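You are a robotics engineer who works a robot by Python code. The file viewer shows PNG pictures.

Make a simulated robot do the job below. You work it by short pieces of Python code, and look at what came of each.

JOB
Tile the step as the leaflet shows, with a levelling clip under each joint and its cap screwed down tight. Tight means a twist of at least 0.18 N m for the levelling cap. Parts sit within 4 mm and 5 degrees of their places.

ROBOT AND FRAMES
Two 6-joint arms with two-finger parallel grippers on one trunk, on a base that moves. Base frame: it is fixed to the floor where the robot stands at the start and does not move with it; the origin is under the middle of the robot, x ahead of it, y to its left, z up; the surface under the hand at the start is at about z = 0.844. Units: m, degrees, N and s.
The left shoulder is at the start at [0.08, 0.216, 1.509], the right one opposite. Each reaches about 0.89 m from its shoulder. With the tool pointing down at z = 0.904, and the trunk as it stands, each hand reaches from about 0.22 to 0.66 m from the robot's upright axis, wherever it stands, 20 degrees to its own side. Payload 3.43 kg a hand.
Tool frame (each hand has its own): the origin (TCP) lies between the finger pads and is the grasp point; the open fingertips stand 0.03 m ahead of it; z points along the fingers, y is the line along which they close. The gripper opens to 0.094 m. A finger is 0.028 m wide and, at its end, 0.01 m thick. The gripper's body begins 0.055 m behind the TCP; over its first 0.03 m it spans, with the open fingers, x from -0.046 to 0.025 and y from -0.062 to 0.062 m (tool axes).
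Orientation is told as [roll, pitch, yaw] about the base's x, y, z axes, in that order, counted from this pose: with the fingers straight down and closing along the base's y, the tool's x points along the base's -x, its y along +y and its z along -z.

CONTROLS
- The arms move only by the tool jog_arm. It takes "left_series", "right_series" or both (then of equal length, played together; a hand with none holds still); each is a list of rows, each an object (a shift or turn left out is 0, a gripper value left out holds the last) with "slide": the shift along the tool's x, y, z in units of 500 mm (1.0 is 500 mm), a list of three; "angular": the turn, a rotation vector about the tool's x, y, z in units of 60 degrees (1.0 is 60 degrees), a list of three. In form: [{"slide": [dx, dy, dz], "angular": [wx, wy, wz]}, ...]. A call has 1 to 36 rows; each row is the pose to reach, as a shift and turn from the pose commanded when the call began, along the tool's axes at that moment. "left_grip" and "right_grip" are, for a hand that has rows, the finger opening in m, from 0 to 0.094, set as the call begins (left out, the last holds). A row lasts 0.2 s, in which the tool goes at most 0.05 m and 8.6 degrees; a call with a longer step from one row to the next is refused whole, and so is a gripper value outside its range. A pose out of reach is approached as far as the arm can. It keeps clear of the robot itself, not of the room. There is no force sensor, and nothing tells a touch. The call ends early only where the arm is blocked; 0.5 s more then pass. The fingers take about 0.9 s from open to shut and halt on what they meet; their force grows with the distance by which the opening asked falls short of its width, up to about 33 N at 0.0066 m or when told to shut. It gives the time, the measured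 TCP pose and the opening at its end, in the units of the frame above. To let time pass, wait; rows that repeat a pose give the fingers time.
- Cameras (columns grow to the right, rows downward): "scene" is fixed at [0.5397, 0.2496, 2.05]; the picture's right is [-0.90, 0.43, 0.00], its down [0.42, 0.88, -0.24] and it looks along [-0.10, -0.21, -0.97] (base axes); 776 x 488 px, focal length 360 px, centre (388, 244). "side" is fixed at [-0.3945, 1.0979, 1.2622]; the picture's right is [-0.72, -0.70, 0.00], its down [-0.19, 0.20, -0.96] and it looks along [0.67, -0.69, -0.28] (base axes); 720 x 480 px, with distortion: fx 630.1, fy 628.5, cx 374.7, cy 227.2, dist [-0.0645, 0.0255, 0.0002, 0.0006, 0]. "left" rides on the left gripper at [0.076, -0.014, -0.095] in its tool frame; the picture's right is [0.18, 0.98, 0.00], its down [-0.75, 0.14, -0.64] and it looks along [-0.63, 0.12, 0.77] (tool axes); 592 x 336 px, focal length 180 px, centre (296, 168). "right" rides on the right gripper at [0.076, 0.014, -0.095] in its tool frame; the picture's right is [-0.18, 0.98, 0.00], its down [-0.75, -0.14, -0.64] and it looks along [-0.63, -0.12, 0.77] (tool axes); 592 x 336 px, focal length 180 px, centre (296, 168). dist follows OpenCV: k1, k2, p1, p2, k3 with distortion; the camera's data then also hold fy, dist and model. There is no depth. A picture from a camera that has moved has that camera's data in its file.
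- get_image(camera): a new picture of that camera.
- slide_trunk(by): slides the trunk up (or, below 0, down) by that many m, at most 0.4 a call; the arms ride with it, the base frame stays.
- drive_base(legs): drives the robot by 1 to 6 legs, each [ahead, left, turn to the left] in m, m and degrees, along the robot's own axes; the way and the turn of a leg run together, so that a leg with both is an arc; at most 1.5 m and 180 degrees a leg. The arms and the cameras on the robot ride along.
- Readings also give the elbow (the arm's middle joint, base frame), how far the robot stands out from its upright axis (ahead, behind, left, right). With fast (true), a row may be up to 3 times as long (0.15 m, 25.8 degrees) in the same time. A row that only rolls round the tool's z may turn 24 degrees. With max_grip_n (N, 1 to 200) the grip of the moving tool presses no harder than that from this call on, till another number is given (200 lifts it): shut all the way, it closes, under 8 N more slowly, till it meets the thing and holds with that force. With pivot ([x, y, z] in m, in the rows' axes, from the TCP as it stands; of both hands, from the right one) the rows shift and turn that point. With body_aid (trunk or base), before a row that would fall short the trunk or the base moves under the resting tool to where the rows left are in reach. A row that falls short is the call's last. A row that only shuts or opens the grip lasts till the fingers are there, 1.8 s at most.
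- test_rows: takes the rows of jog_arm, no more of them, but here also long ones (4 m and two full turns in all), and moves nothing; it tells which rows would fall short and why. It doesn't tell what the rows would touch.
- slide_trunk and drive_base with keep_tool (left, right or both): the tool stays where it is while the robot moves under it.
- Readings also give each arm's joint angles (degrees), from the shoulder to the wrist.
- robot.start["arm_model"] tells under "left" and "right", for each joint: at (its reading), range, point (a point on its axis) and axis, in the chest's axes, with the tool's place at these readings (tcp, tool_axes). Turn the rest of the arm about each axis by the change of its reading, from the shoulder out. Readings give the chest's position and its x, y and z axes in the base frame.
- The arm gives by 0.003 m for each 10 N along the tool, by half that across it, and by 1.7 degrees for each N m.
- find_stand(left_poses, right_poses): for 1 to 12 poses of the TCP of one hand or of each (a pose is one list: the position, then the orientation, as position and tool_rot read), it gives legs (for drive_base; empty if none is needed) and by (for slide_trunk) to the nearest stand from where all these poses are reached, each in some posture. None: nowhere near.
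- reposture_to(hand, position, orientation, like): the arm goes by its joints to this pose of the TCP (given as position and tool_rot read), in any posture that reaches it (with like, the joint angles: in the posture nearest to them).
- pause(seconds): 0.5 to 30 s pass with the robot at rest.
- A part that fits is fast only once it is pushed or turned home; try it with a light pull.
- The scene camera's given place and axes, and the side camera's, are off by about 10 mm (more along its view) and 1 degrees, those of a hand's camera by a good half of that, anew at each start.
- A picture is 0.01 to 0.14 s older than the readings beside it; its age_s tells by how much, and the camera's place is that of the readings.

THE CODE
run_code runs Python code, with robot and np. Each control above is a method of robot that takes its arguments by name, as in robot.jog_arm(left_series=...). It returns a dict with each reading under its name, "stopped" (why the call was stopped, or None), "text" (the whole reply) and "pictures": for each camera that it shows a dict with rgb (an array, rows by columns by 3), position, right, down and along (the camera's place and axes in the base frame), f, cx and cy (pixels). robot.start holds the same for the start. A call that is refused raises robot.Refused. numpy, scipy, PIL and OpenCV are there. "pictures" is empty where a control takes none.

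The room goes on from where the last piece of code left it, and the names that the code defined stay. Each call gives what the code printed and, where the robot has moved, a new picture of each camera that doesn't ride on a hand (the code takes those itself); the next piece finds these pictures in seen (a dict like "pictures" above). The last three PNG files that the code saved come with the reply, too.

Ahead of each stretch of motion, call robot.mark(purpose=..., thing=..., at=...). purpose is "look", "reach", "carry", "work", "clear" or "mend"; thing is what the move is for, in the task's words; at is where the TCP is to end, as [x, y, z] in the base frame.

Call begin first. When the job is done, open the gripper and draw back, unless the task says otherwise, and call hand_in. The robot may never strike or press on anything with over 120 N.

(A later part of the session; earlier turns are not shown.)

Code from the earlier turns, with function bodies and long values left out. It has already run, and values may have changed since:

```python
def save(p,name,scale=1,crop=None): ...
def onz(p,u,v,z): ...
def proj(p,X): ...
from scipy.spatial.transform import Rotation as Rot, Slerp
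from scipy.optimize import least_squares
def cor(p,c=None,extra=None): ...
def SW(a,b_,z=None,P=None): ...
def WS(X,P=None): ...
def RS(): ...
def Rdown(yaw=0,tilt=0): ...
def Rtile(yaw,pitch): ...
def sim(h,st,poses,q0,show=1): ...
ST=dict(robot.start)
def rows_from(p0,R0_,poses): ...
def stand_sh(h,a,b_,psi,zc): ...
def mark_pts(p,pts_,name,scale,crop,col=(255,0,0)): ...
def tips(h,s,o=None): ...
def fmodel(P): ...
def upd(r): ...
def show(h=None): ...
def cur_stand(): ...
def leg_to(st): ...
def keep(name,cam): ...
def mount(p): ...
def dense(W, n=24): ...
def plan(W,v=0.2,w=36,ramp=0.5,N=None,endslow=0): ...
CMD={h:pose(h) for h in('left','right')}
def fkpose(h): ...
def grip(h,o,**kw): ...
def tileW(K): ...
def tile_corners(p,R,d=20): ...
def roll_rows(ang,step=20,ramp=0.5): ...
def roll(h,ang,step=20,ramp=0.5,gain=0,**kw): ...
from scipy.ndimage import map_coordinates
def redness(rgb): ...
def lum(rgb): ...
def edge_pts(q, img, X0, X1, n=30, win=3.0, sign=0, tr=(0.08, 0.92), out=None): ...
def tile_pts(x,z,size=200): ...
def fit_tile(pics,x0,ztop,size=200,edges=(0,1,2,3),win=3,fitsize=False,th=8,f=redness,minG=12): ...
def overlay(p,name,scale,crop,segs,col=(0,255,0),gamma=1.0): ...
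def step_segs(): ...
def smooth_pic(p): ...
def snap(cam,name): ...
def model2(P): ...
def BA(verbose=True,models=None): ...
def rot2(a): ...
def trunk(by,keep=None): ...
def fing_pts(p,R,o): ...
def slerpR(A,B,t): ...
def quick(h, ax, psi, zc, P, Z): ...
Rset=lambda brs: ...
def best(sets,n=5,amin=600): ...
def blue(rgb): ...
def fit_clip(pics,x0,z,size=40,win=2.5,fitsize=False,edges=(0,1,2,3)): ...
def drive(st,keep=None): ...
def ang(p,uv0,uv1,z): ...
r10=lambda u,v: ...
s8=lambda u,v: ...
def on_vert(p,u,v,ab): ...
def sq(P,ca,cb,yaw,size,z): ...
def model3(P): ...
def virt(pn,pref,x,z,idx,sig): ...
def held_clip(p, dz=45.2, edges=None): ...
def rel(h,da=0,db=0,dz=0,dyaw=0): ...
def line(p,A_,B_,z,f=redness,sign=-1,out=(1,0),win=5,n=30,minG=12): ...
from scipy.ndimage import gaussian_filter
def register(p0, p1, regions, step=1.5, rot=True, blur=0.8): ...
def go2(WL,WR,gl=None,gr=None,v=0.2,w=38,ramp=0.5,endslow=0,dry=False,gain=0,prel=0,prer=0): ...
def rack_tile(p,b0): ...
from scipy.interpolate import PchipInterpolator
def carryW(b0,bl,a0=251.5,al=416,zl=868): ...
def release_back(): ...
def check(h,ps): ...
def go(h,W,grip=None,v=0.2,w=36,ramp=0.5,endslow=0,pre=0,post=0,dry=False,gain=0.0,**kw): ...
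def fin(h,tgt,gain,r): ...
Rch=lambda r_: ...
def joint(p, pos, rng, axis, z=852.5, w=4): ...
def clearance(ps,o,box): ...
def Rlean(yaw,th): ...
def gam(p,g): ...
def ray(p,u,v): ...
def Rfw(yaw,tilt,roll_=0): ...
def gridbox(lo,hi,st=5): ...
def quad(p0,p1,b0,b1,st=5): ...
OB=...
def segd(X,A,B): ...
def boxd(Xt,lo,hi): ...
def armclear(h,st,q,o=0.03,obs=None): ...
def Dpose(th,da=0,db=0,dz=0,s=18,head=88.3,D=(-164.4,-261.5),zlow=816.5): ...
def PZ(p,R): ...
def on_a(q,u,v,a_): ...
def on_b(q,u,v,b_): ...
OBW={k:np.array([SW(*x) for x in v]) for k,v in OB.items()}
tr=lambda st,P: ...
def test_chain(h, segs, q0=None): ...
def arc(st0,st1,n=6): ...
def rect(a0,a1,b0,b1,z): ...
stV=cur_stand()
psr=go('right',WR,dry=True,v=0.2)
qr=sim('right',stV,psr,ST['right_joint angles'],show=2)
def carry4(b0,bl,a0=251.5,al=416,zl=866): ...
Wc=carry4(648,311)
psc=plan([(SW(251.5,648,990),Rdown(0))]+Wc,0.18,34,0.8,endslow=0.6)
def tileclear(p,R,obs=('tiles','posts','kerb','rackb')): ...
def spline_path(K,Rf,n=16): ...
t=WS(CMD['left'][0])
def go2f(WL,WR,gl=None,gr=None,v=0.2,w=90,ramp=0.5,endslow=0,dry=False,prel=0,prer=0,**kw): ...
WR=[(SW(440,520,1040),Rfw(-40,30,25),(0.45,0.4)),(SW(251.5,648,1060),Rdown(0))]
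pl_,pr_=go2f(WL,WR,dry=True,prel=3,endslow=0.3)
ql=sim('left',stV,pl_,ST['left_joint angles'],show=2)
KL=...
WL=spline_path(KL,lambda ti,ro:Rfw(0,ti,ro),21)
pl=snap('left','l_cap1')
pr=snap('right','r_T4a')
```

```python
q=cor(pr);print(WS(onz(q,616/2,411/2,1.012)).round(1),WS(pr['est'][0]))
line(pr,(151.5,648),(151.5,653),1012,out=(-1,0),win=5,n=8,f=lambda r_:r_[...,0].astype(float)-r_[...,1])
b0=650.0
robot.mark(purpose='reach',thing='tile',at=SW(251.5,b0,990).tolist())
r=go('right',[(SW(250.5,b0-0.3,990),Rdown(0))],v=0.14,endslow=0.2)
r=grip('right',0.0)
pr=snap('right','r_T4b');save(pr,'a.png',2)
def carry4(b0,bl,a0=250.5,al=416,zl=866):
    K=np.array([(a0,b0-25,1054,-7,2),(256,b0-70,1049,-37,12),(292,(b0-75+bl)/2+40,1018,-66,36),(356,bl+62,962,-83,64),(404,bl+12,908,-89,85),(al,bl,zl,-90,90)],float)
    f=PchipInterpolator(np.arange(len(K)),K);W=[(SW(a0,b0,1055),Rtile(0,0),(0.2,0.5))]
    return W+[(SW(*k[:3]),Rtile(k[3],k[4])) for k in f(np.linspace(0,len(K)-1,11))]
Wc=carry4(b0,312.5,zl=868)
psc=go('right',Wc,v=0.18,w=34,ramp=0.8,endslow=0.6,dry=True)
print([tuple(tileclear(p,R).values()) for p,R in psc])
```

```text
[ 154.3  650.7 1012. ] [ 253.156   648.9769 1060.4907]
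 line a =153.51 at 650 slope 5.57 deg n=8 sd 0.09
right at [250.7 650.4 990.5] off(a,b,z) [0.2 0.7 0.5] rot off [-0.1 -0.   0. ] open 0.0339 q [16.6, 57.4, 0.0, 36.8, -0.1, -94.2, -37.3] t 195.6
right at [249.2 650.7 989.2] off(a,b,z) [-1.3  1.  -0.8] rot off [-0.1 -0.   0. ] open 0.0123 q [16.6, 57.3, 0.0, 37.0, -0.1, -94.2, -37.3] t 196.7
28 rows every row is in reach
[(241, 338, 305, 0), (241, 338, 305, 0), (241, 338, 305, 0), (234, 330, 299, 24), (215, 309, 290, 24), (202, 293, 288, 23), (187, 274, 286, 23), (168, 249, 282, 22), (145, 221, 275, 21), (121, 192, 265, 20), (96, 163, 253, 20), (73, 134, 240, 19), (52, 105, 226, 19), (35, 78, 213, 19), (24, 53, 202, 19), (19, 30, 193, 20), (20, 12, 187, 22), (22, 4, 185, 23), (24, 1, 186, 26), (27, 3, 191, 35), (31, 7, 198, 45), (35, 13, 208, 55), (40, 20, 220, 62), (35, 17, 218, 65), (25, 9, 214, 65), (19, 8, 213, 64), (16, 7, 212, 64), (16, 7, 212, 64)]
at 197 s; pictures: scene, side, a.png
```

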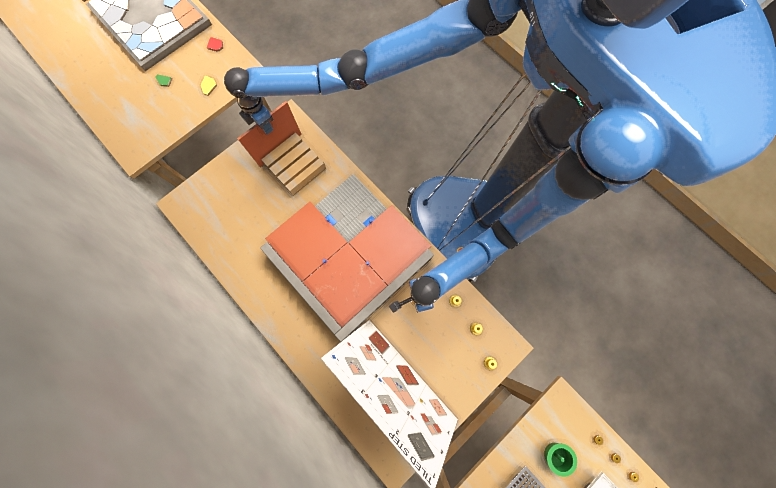

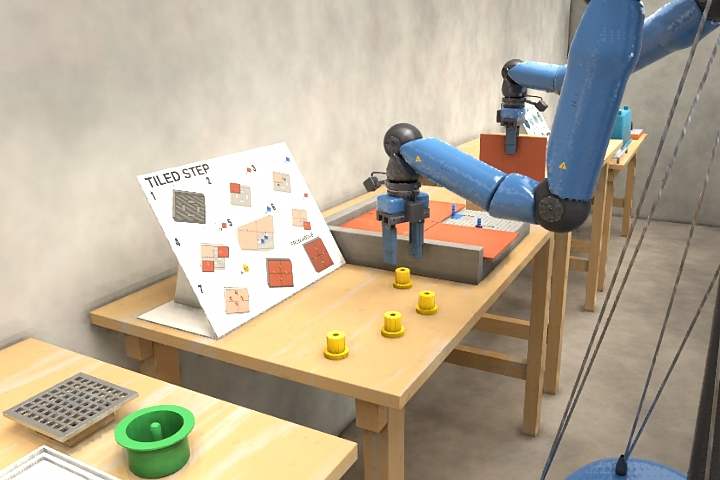

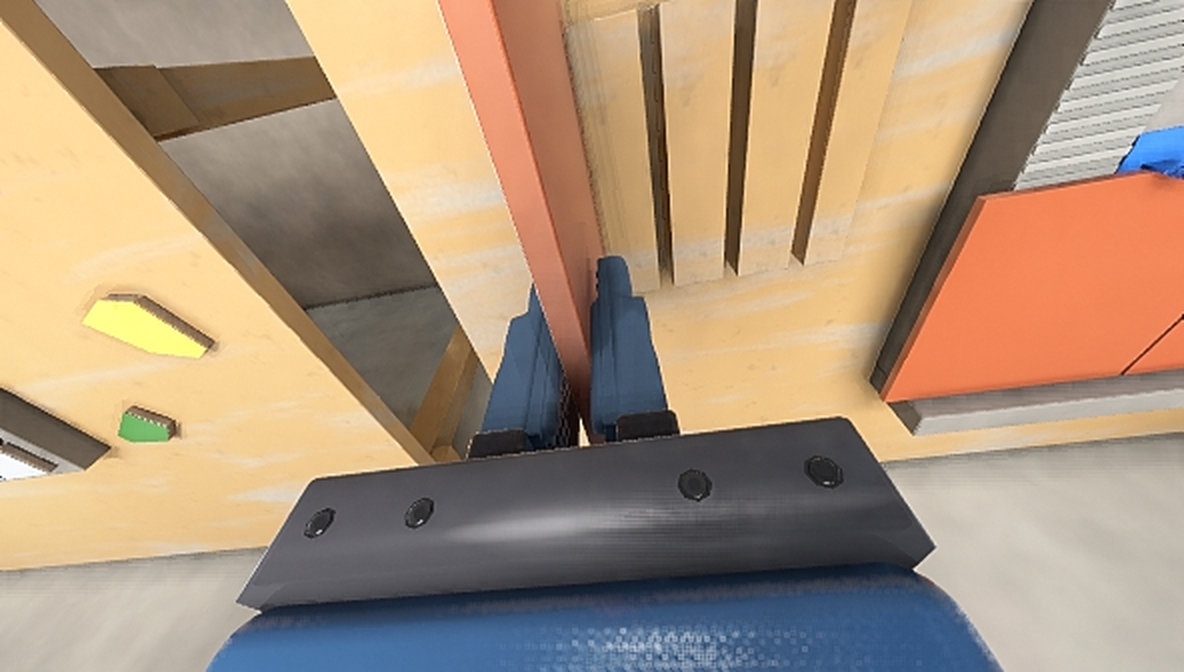

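```python
def carry4(b0,bl,a0=250.5,al=416,zl=866,up=0,back=0):
    K=np.array([(a0,b0-25,1054,-7,2),(256,b0-68,1050,-37,13),(296+back*.6,(b0-75+bl)/2+45,1022+up*.6,-66,39),(358+back,bl+66,964+up,-83,67),(405+back*.4,bl+14,910+up*.4,-89,86),(al,bl,zl,-90,90)],float)
    f=PchipInterpolator(np.arange(len(K)),K);W=[(SW(a0,b0,1055),Rtile(0,0),(0.2,0.5))]
    return W+[(SW(*k[:3]),Rtile(k[3],k[4])) for k in f(np.linspace(0,len(K)-1,11))]
for up,back in((10,8),(14,14)):
    Wc=carry4(b0,313,zl=868,up=up,back=back)
    psc=go('right',Wc,v=0.18,w=34,ramp=0.8,endslow=0.6,dry=True)
    print([tileclear(p,R)['posts'] for p,R in psc]);qc=sim('right',stV,psc,ST['right_joint angles'],show=0);print(qc[:,5].round(),qc[:,4].round())
check('right',psc+[(SW(416,313,850),Rtile(-90,90)),(SW(416,303,850),Rtile(-90,90)),(SW(478,303,850),Rtile(-90,90)),(SW(430,303,848),Rtile(-90,90))])
```

```text
28 rows every row is in reach
[338, 338, 338, 329, 309, 293, 273, 248, 220, 192, 163, 135, 109, 84, 61, 41, 27, 21, 21, 23, 26, 29, 31, 20, 10, 8, 8, 7]
[ -94.  -96. -100. -106. -108. -110. -111. -112. -112. -113. -113. -112. -109. -106. -102.  -96.  -89.  -80.  -69.  -57.  -45.  -34.  -28.  -28.  -29.  -31.
  -31.  -31.] [ -0.  -0.  -0.   1.   2.   4.   6.   9.  13.  16.  20.  24.  28.  31.  34.  36.  38.  40.  43.  47.  56.  72.  96. 119. 130. 135. 136. 137.]
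28 rows every row is in reach
[338, 338, 338, 329, 309, 293, 273, 248, 220, 191, 163, 136, 109, 85, 63, 44, 32, 27, 27, 29, 31, 34, 34, 20, 10, 8, 8, 7]
[ -94.  -96. -100. -106. -108. -110. -111. -112. -112. -113. -113. -112. -110. -107. -102.  -97.  -89.  -80.  -69.  -58.  -45.  -35.  -29.  -28.  -29.  -31.
  -31.  -31.] [ -0.  -0.  -0.   1.   2.   4.   6.   9.  13.  17.  21.  25.  28.  32.  34.  37.  39.  41.  43.  48.  56.  72.  97. 119. 130. 135. 136. 137.]
at 197 s; pictures: scene, side
```

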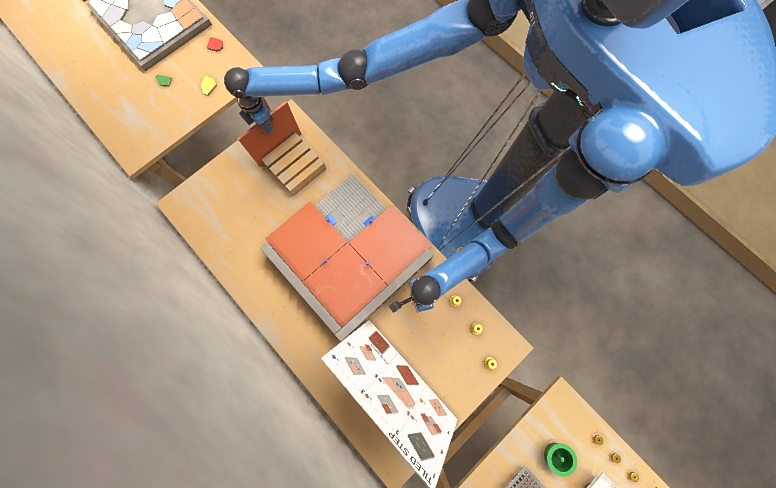

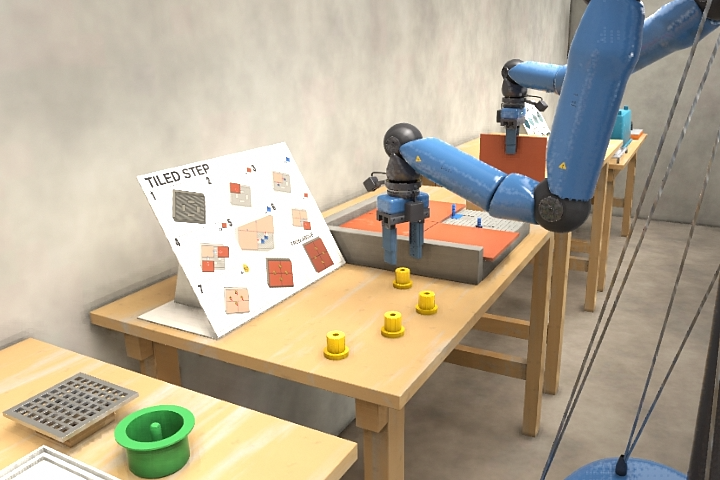

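```python
Wc=carry4(b0,315,zl=868,up=14,back=14)
robot.mark(purpose='carry',thing='tile',at=SW(416,305,850).tolist())
r=go('right',Wc,v=0.18,w=34,ramp=0.8,endslow=0.6)
pr=snap('right','r_T4c');save(pr,'a.png',2)
ps_=snap('scene','s_T4c');save(ps_,'b.png',6,crop=(280,140,440,300))
pd=snap('side','d_T4c');save(pd,'c.png',6,crop=(400,160,580,280))
x=fit_tile([ps_],(338,312,0),871,win=5)
```

```text
right at [416.3 314.3 866.1] off(a,b,z) [ 0.3 -0.7 -1.9] rot off [-0.   0.3  0. ] open 0.0123 q [0.8, -25.7, 0.0, 92.0, 135.3, -31.4, -49.9] t 203.9
tile a,b,yaw,size [337.92 312.83   0.24 200.  ] edge res [(0, 30, -0.13), (1, 30, 1.07), (2, 24, -0.17), (3, 30, 0.69)]
at 204 s; pictures: scene, side, a.png, b.png, c.png
```

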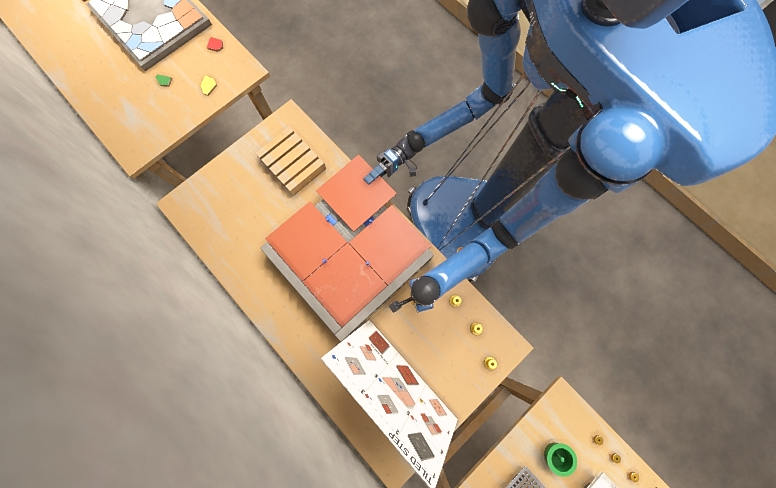

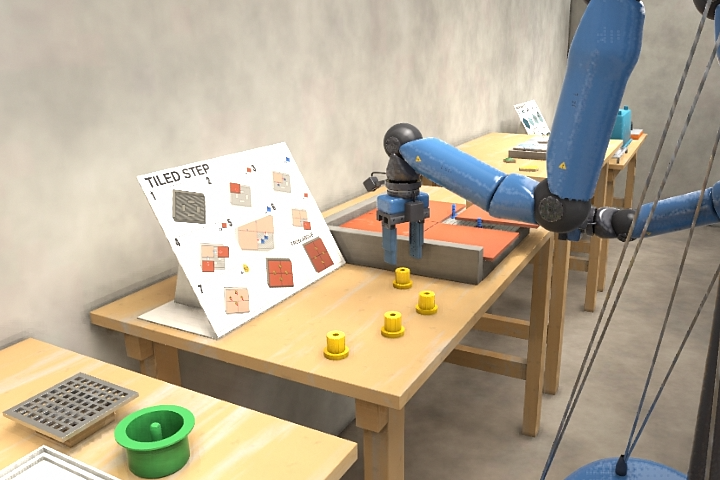

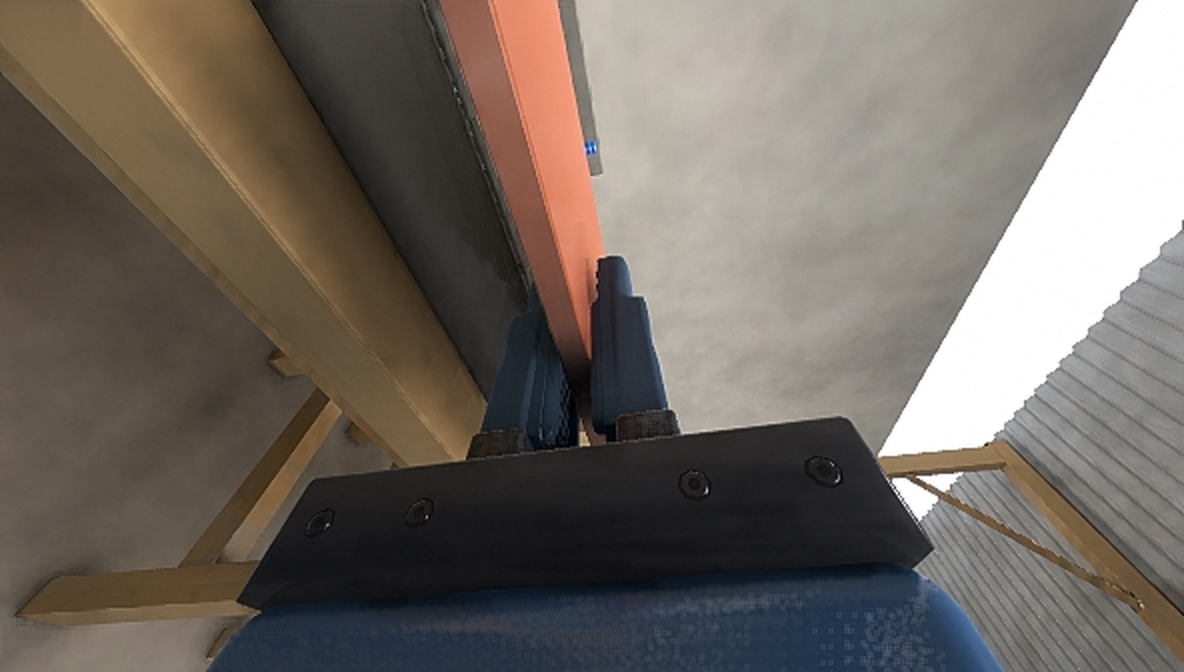

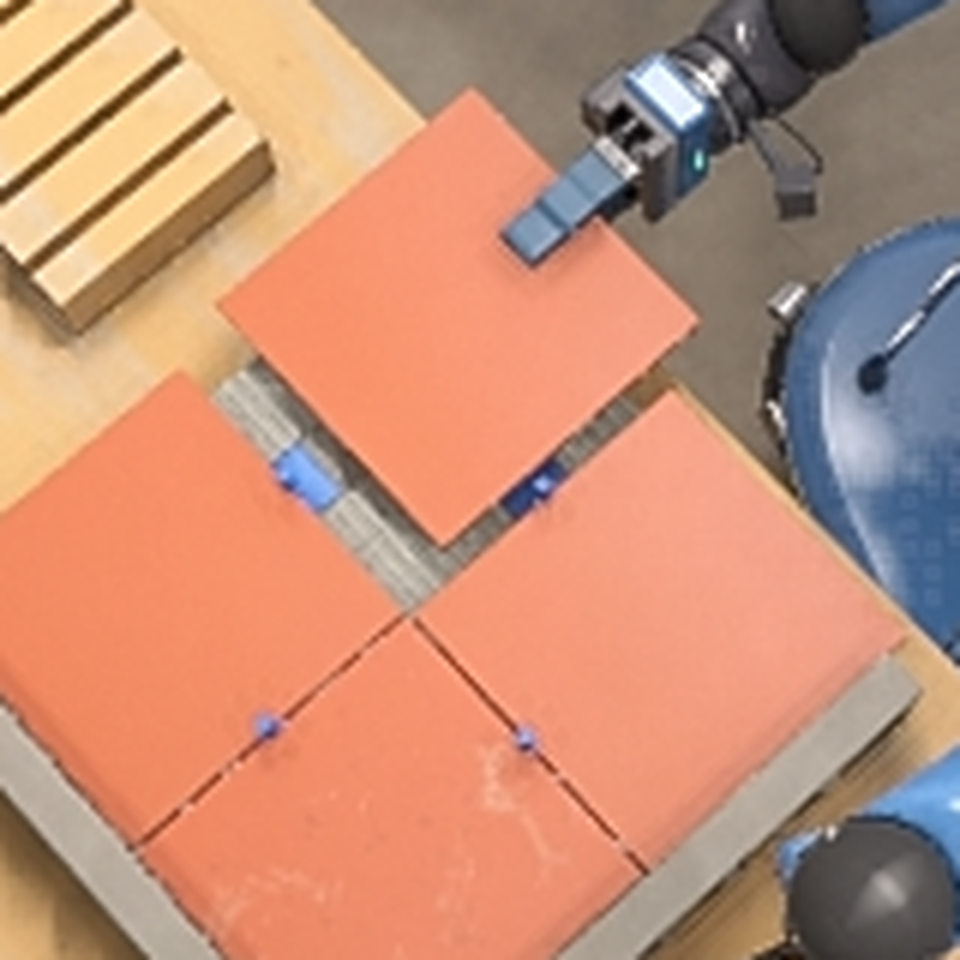

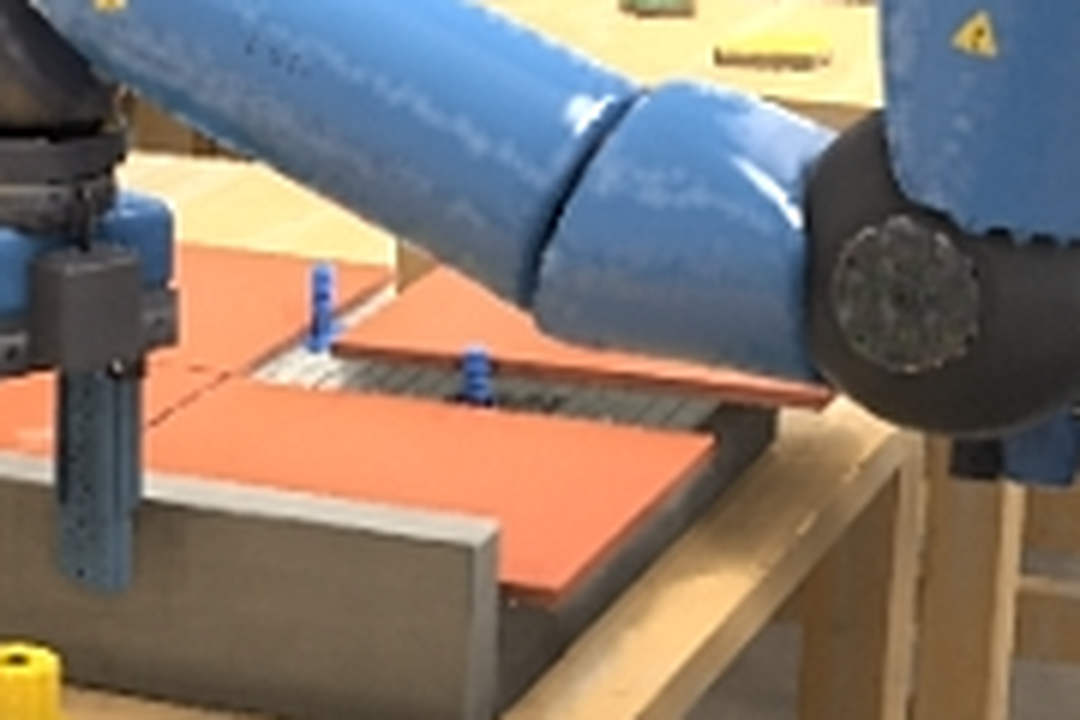

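```python
RT=Rtile(-90.2,90.3)
r=go('right',[(SW(416,311,849.8),RT)],v=0.05,endslow=0.3)
ps_=snap('scene','s_T4d');save(ps_,'b.png',8,crop=(300,140,420,260))
x4=fit_tile([ps_],(338,309.5,0),852.5,win=3)
x3=fit_tile([ps_],(302.8,100,0),852.5,win=3,edges=(1,2))
joint(ps_,(200,209.5),(245,280),'b',w=3);joint(ps_,(200,209.5),(330,375),'b',w=3)
print(WS(CMD['right'][0]))
```

```text
right at [416.6 312.1 849.7] off(a,b,z) [ 0.6  1.1 -0.1] rot off [-0.1  0.   0.2] open 0.0123 q [-0.3, -24.1, 0.0, 87.0, 141.2, -33.7, -56.1] t 205.4
tile a,b,yaw,size [338.01 311.63  -0.05 200.  ] edge res [(0, 30, -0.09), (1, 30, 1.77), (2, 24, -0.07), (3, 30, 0.39)]
tile a,b,yaw,size [302.21  99.09  -0.06 200.  ] edge res [(1, 30, 0.05), (2, 30, -0.04)]
 line b =199.24 at 262 slope 0.07 deg n=30 sd 0.11
 line b =211.07 at 263 slope 0.00 deg n=30 sd 0.13
 joint 11.83
 line b =199.05 at 352 slope 0.38 deg n=30 sd 0.10
 line b =211.06 at 353 slope -0.57 deg n=30 sd 0.17
 joint 12.01
[416.  311.  849.8]
at 205 s; pictures: scene, side, b.png
```

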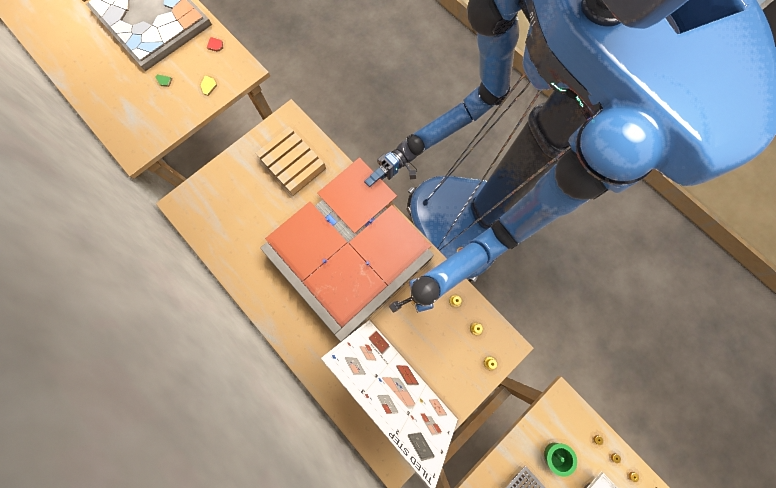

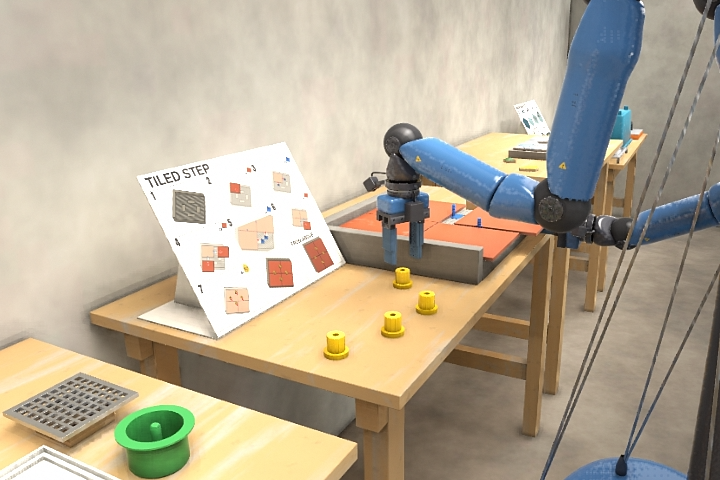

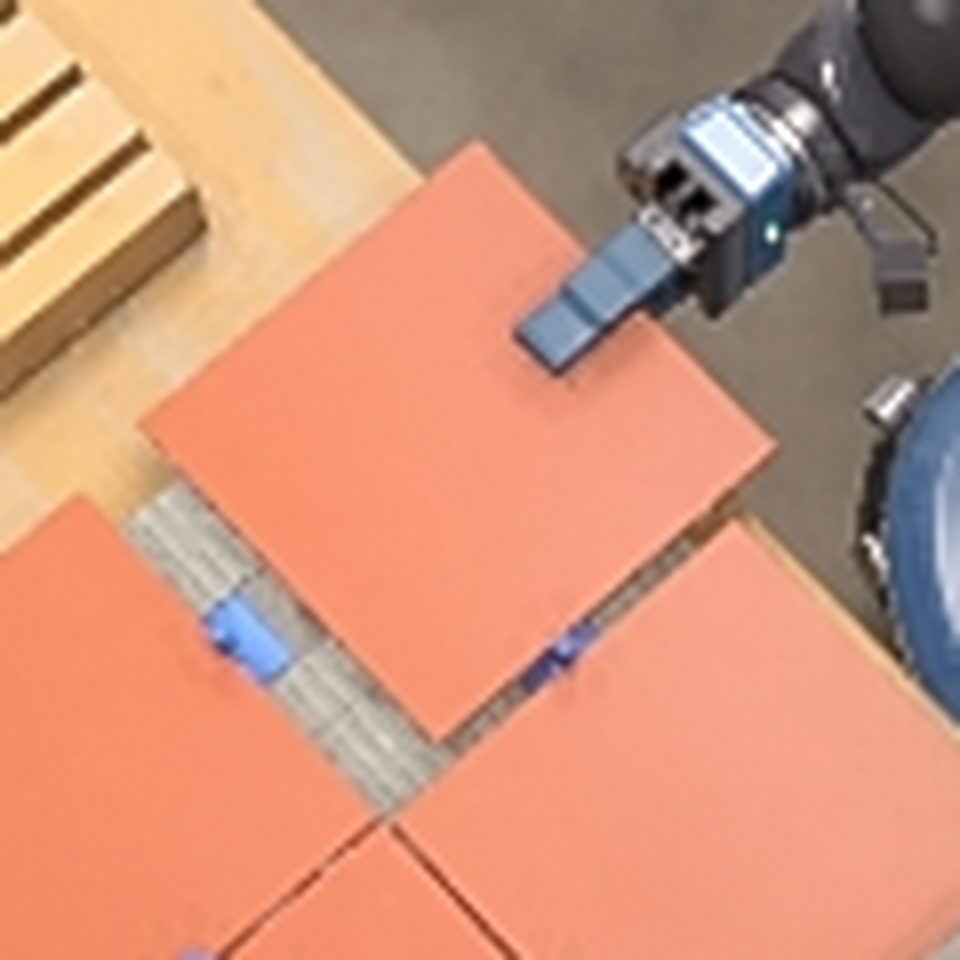

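```python
r=go('right',[(SW(416,309.5,849.0),RT,(0.4,0.2)),(SW(416,302.0,849.0),RT)],v=0.035,endslow=0.3)
ps_=snap('scene','s_T4e');save(ps_,'b.png',8,crop=(300,140,420,260))
x4=fit_tile([ps_],(338,303,0),852.5,win=3,edges=(0,1,2))
joint(ps_,(199.2,202.8),(245,280),'b',w=2);joint(ps_,(199.2,202.8),(330,375),'b',w=2)
x2=fit_tile([ps_],(100,303.7,0),852.5,win=3,edges=(0,1,2))
```

```text
right at [418.6 301.8 848.8] off(a,b,z) [ 2.6 -0.2 -0.2] rot off [-0.  -0.1 -0.1] open 0.0123 q [-3.9, -24.6, 0.0, 87.0, 147.7, -32.1, -61.7] t 206.6
tile a,b,yaw,size [339.05 301.12  -0.14 200.  ] edge res [(0, 30, -0.05), (1, 30, 0.01), (2, 24, -0.04)]
 line b =198.26 at 262 slope -0.63 deg n=30 sd 0.33
 line b =203.36 at 263 slope -0.13 deg n=30 sd 0.12
 joint 5.10
 line b =198.05 at 352 slope -0.18 deg n=30 sd 0.31
 line b =203.23 at 353 slope -0.15 deg n=30 sd 0.11
 joint 5.18
tile a,b,yaw,size [ 99.64 302.86  -0.2  200.  ] edge res [(0, 30, 0.02), (1, 30, 0.0), (2, 30, 0.03)]
at 207 s; pictures: scene, side, b.png
```

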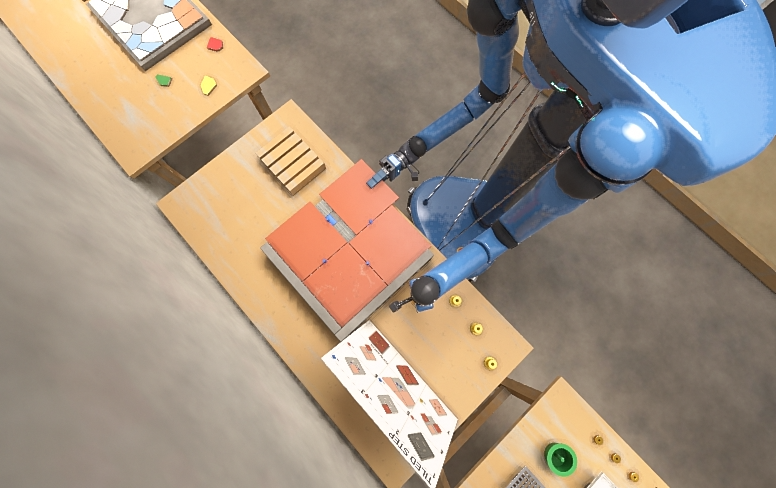

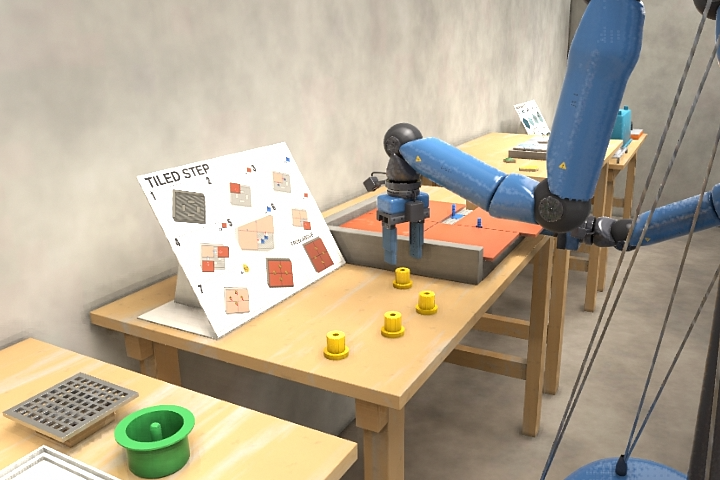

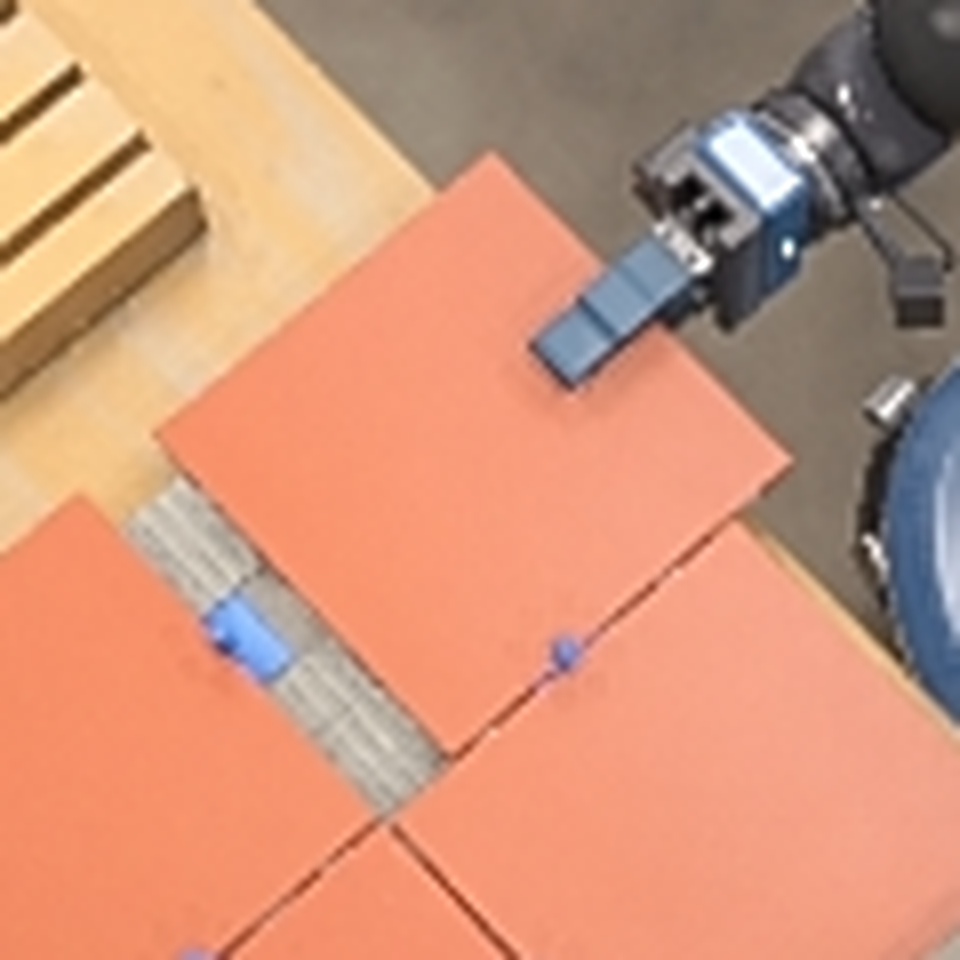

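```python
RT=Rtile(-90,90)
robot.mark(purpose='clear',thing='tile',at=SW(477,301.8,848.8).tolist())
r=go('right',[(SW(477,301.8,848.8),RT)],grip=0.03,pre=3,v=0.15,ramp=0.4)
ps_=snap('scene','s_T4f');x4=fit_tile([ps_],(339,301.2,0),852.5,win=3,edges=(0,1,2))
pr=snap('right','r_T4f');save(pr,'a.png',2)
```

```text
right at [478.6 301.6 851.2] off(a,b,z) [ 1.6 -0.2  2.4] rot off [-0.2 -0.1  0. ] open 0.0304 q [7.4, -32.2, 0.0, 91.2, 133.9, -40.9, -52.1] t 209.1
tile a,b,yaw,size [338.86 301.01  -0.4  200.  ] edge res [(0, 30, -0.08), (1, 30, 0.03), (2, 30, -0.06)]
at 209 s; pictures: scene, side, a.png
```

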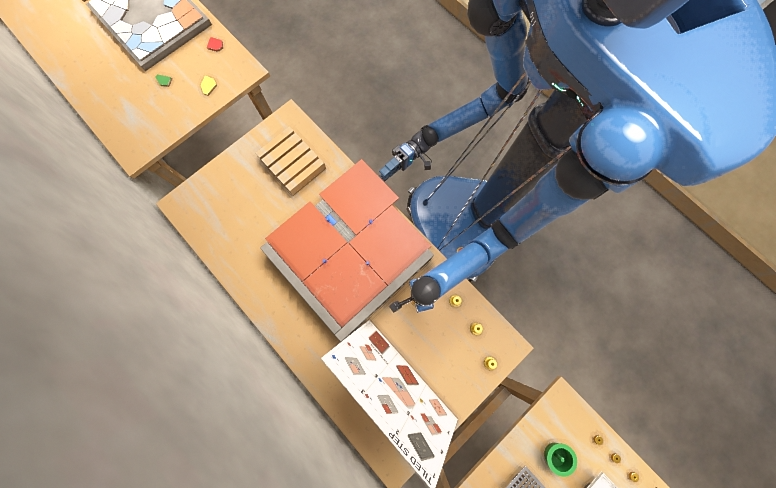

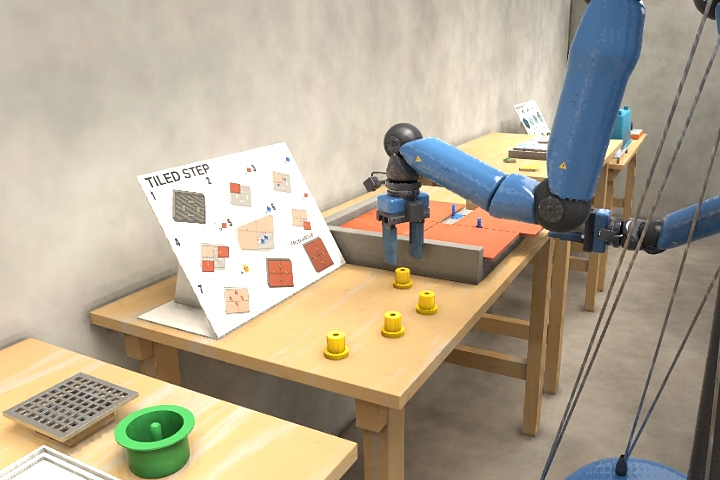

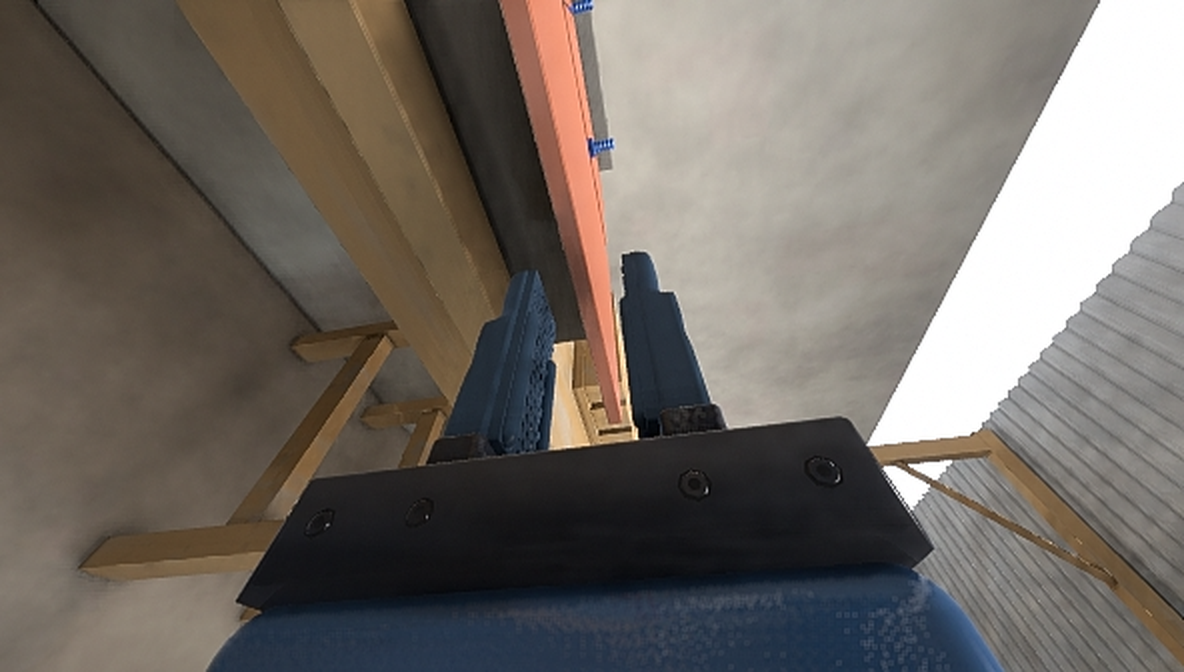

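```python
robot.mark(purpose='work',thing='tile',at=SW(433,301.8,848.5).tolist())
r=go('right',[(SW(472,301.8,847.2),RT,(0.4,0.05)),(SW(431,301.8,847.2),RT)],grip=0.001,pre=2,v=0.05,ramp=0.6,endslow=0.4)
ps_=snap('scene','s_T4g');x4=fit_tile([ps_],(303,301.2,0),852.5,win=3,edges=(1,2));save(ps_,'b.png',6,crop=(255,150,440,340))
pr=snap('right','r_T4g');save(pr,'a.png',2)
for pos,rng,ax in[((199.6,202.8),(225,280),'a'),((199.6,202.8),(325,385),'a'),((199.6,202.8),(20,80),'a'),((199.2,202.6),(225,280),'b'),((199.2,202.6),(325,385),'b'),((201,204.4),(20,80),'b')]:
    joint(ps_,pos,rng,ax,w=2)
```

```text
right at [432.6 301.3 846.9] off(a,b,z) [ 1.6 -0.5 -0.3] rot off [-0.3 -0.1  0. ] open 0.0 q [-1.9, -26.5, 0.0, 87.9, 144.6, -33.7, -59.7] t 212.0
tile a,b,yaw,size [303.01 301.15   0.23 200.  ] edge res [(1, 30, 0.01), (2, 30, -0.02)]
 line a =198.29 at 252 slope 0.06 deg n=30 sd 0.08
 line a =203.44 at 253 slope -0.03 deg n=30 sd 0.17
 joint 5.15
 line a =198.66 at 352 slope 0.12 deg n=27 sd 0.18
 line a =203.72 at 352 slope -0.75 deg n=27 sd 0.25
 joint 5.07
 line a =197.65 at 50 slope -0.27 deg n=30 sd 0.13
 line a =202.47 at 50 slope 0.17 deg n=30 sd 0.11
 joint 4.82
 line b =198.11 at 252 slope -0.06 deg n=30 sd 0.36
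 line b =203.31 at 253 slope 0.00 deg n=30 sd 0.14
 joint 5.20
 line b =198.20 at 355 slope -0.82 deg n=30 sd 0.34
 line b =203.36 at 355 slope -0.18 deg n=30 sd 0.16
 joint 5.17
 line b =200.22 at 50 slope 0.08 deg n=30 sd 0.39
 line b =205.24 at 50 slope 0.15 deg n=30 sd 0.23
 joint 5.02
at 212 s; pictures: scene, side, b.png, a.png
```

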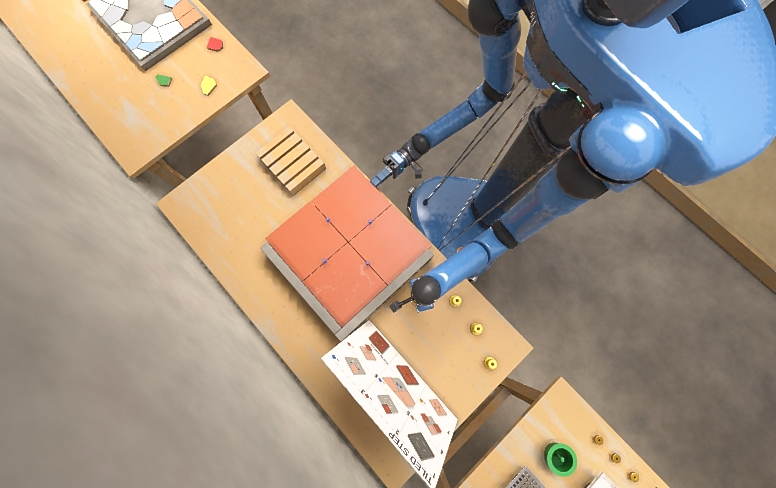

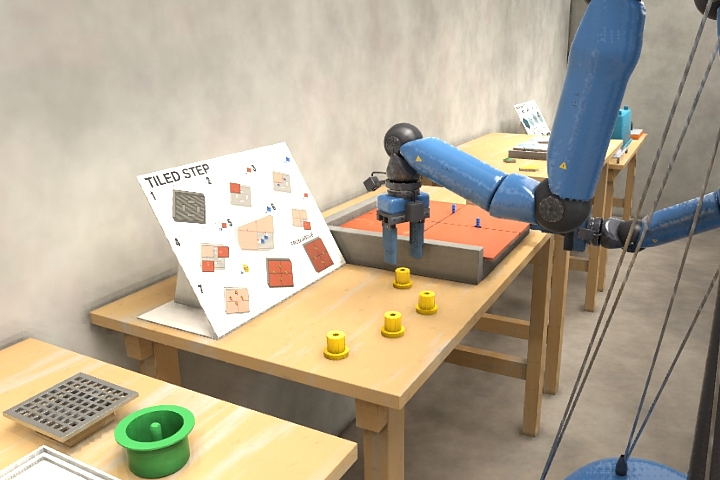

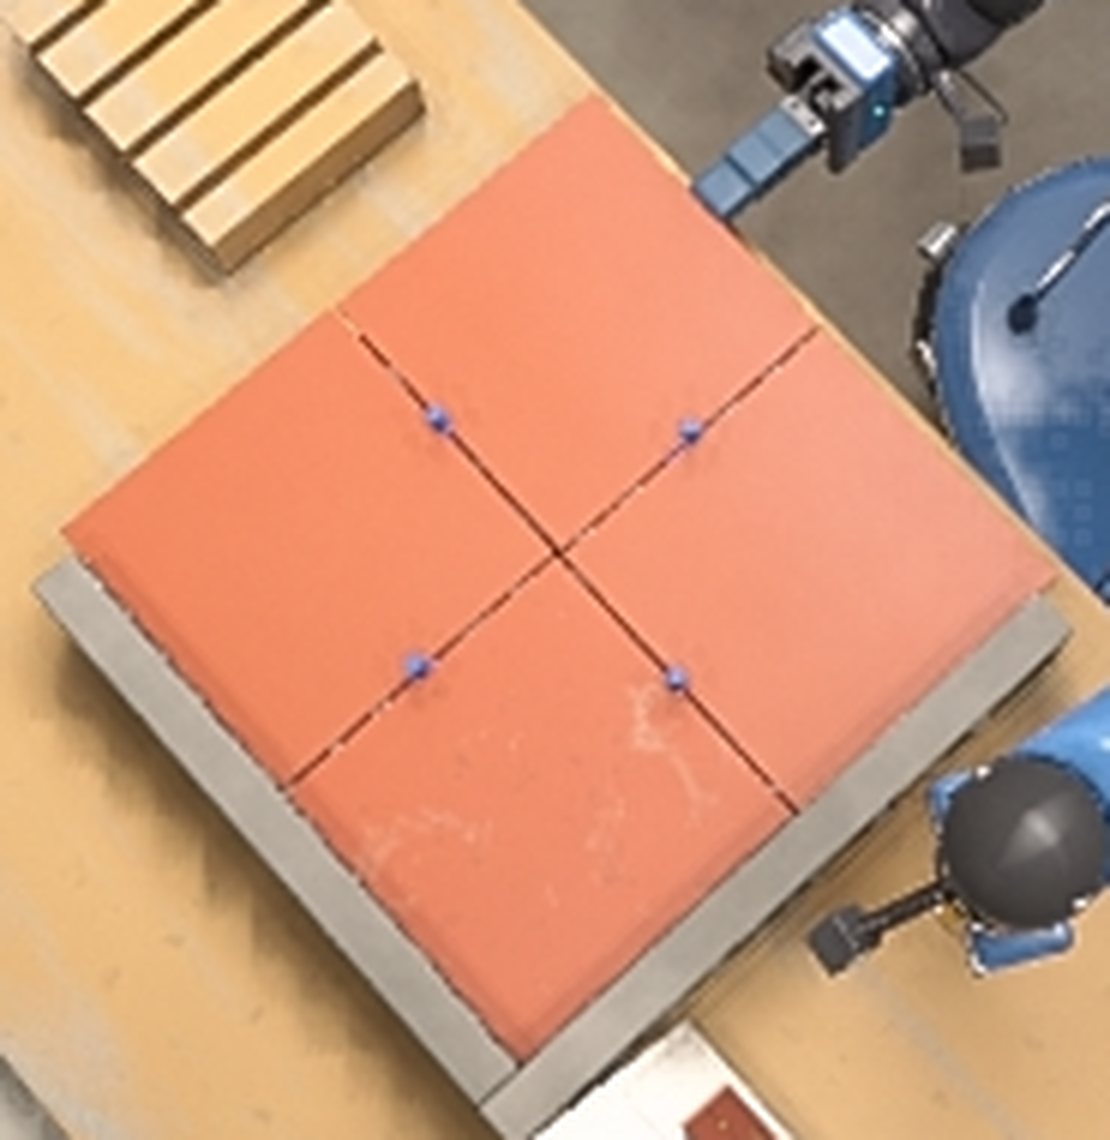

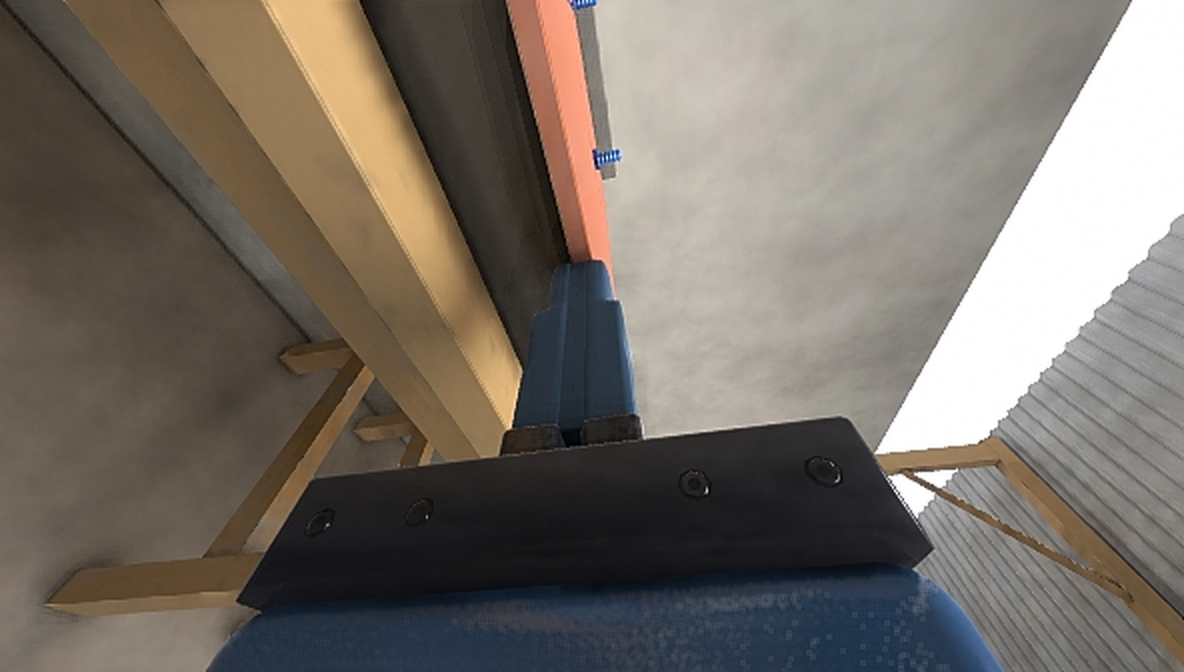

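```python
pl=snap('left','l_cap1b');save(pl,'a.png',12,crop=(265,78,330,143))
def yel(r_): r_=r_.astype(float);return (r_[...,0]+r_[...,1])/2-r_[...,2]
def circ_pts(p,c,z,rad,f,sign,angs,win=2.5,blur=0.5):
    q=cor(p);img=gaussian_filter(f(p['rgb']),blur);out=[]
    for an in np.radians(angs):
        d=np.array([np.cos(an),np.sin(an)]);rs=rad+np.linspace(-win,win,41)
        uv=proj(q,np.array([SW(*(np.array(c)+d*r_),z) for r_ in rs]));v=map_coordinates(img,(uv-.5).T[::-1],order=3,mode='nearest')
        g_=sign*np.gradient(v,rs);i=int(np.argmax(g_))
        if 0<i<40:
            k=(g_[i-1]-g_[i+1])/(2*(g_[i-1]-2*g_[i]+g_[i+1]));out.append((*(np.array(c)+d*(rs[i]+k*(rs[1]-rs[0]))),g_[i]))
    return np.array(out)
def fit_circ(p,c,z,rad,f,sign,angs=np.arange(0,360,8),win=2.5,fitr=True,pr=True):
    x=np.r_[c,rad]
    for it in range(3):
        P=circ_pts(p,x[:2],z,x[2],f,sign,angs,win if it==0 else min(win,1.5));P=P[P[:,2]>0.35*np.median(P[:,2])]
        s=least_squares(lambda y:np.r_[np.hypot(P[:,0]-y[0],P[:,1]-y[1])-(y[2] if fitr else rad),(y-x)*1e-3],x,loss='cauchy',f_scale=0.3);x=s.x
    if pr: print(' circle z=%.1f'%z,x.round(2),'n',len(P),'sd %.2f'%np.std(s.fun))
    return x
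def camang(p):
    d=WS(cor(p)['position'])-WS(p['est'][0]);return np.degrees(np.arctan2(d[1],d[0]))
print(WS(pl['est'][0]),camang(pl))
ca=camang(pl)
h=fit_circ(pl,(245.4,-95.9),834.2,4.8,lum,1)
tp=fit_circ(pl,h[:2],834.2,15,lum,-1)
fl=fit_circ(pl,h[:2],801,20,yel,-1,angs=ca+np.arange(-80,81,6))
fl=fit_circ(pl,h[:2],807,20,yel,-1,angs=ca+np.r_[np.arange(-120,-85,4),np.arange(85,120,4)])
```

```text
[247.0076 -97.4062 885.0299] 162.7019616798165
 circle z=834.2 [245.55 -97.48   5.3 ] n 45 sd 0.15
 circle z=834.2 [245.37 -97.44  13.33] n 44 sd 0.27
 circle z=801.0 [247.77 -98.57  20.67] n 27 sd 0.20
 circle z=807.0 [245.66 -97.69  19.95] n 16 sd 0.10
at 212 s; pictures: a.png
```

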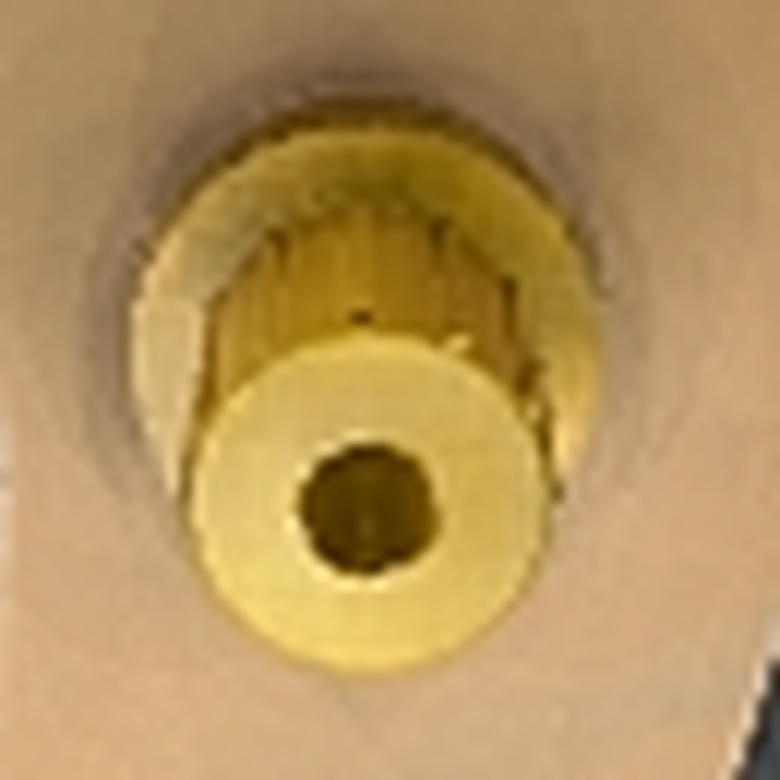

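```python
RK=Rdown(152)
WL=[(SW(244.3,-96.0,841.5),RK)]
WR=[(SW(452,303,849),RT,(0.4,0.2)),(SW(474,370,868),Rtile(-90+32,90))]
pl_,pr_=go2(WL,WR,dry=True,v=0.13,w=30);qr=sim('right',stV,pr_,ST['right_joint angles'],show=2)
print([min(armclear('right',stV,q_,0.094,obs=['tiles','rackb']).values()) for q_ in qr])
OB['front']=np.r_[gridbox((380,180,770),(420,560,801),5),gridbox((380,200,844),(403,404,852.5),4)];OBW['front']=np.array([SW(*x) for x in OB['front']])
print([armclear('right',stV,q_,0.094,obs=['front'])['front'] for q_ in qr],[WS(p).round().tolist() for p,R in pr_])
```

```text
9 right hand would fall short: row 4, 5, 6, 7, 8, 9 (row 4: the arm would meet the robot's body; short by 0.01 m and 4.0 degrees; another posture of the arm reaches the last pose; with body_aid the robot looks for a place from which the rows are in reach)
0 [434. 302. 847.] [ -2. -26.  88. 144. -34. -59.] err 0.0 elb [-0.05 -0.22  1.03] wr [ 0.21 -0.21  0.85]
2 [456. 316. 853.] [ 16. -27.  89. 117. -50. -38.] err 0.0 elb [-0.05 -0.18  1.03] wr [ 0.21 -0.25  0.85]
4 [464. 339. 859.] [ 33. -22.  88.  98. -72. -26.] err 0.0 elb [-0.   -0.16  1.02] wr [ 0.23 -0.31  0.86]
6 [471. 361. 866.] [ 40. -15.  84.  91. -89. -21.] err 0.0 elb [ 0.04 -0.18  1.01] wr [ 0.25 -0.36  0.87]
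8 [474. 370. 868.] [ 41. -12.  82.  89. -94. -20.] err 0.0 elb [ 0.05 -0.19  1.01] wr [ 0.27 -0.38  0.87]
[(87, 'fing'), (90, 'fing'), (101, 'fing'), (111, 'fing'), (121, 'fing'), (132, 'fing'), (142, 'fing'), (149, 'fing'), (151, 'fing')]
[(0, 'fing'), (0, 'fing'), (5, 'fing'), (8, 'fing'), (11, 'fing'), (15, 'fing'), (20, 'fing'), (23, 'fing'), (23, 'fing')] [[434.0, 302.0, 847.0], [449.0, 304.0, 849.0], [456.0, 316.0, 853.0], [460.0, 327.0, 856.0], [464.0, 339.0, 859.0], [467.0, 350.0, 862.0], [471.0, 361.0, 866.0], [474.0, 369.0, 868.0], [474.0, 370.0, 868.0]]
at 212 s; pictures: scene, side
```

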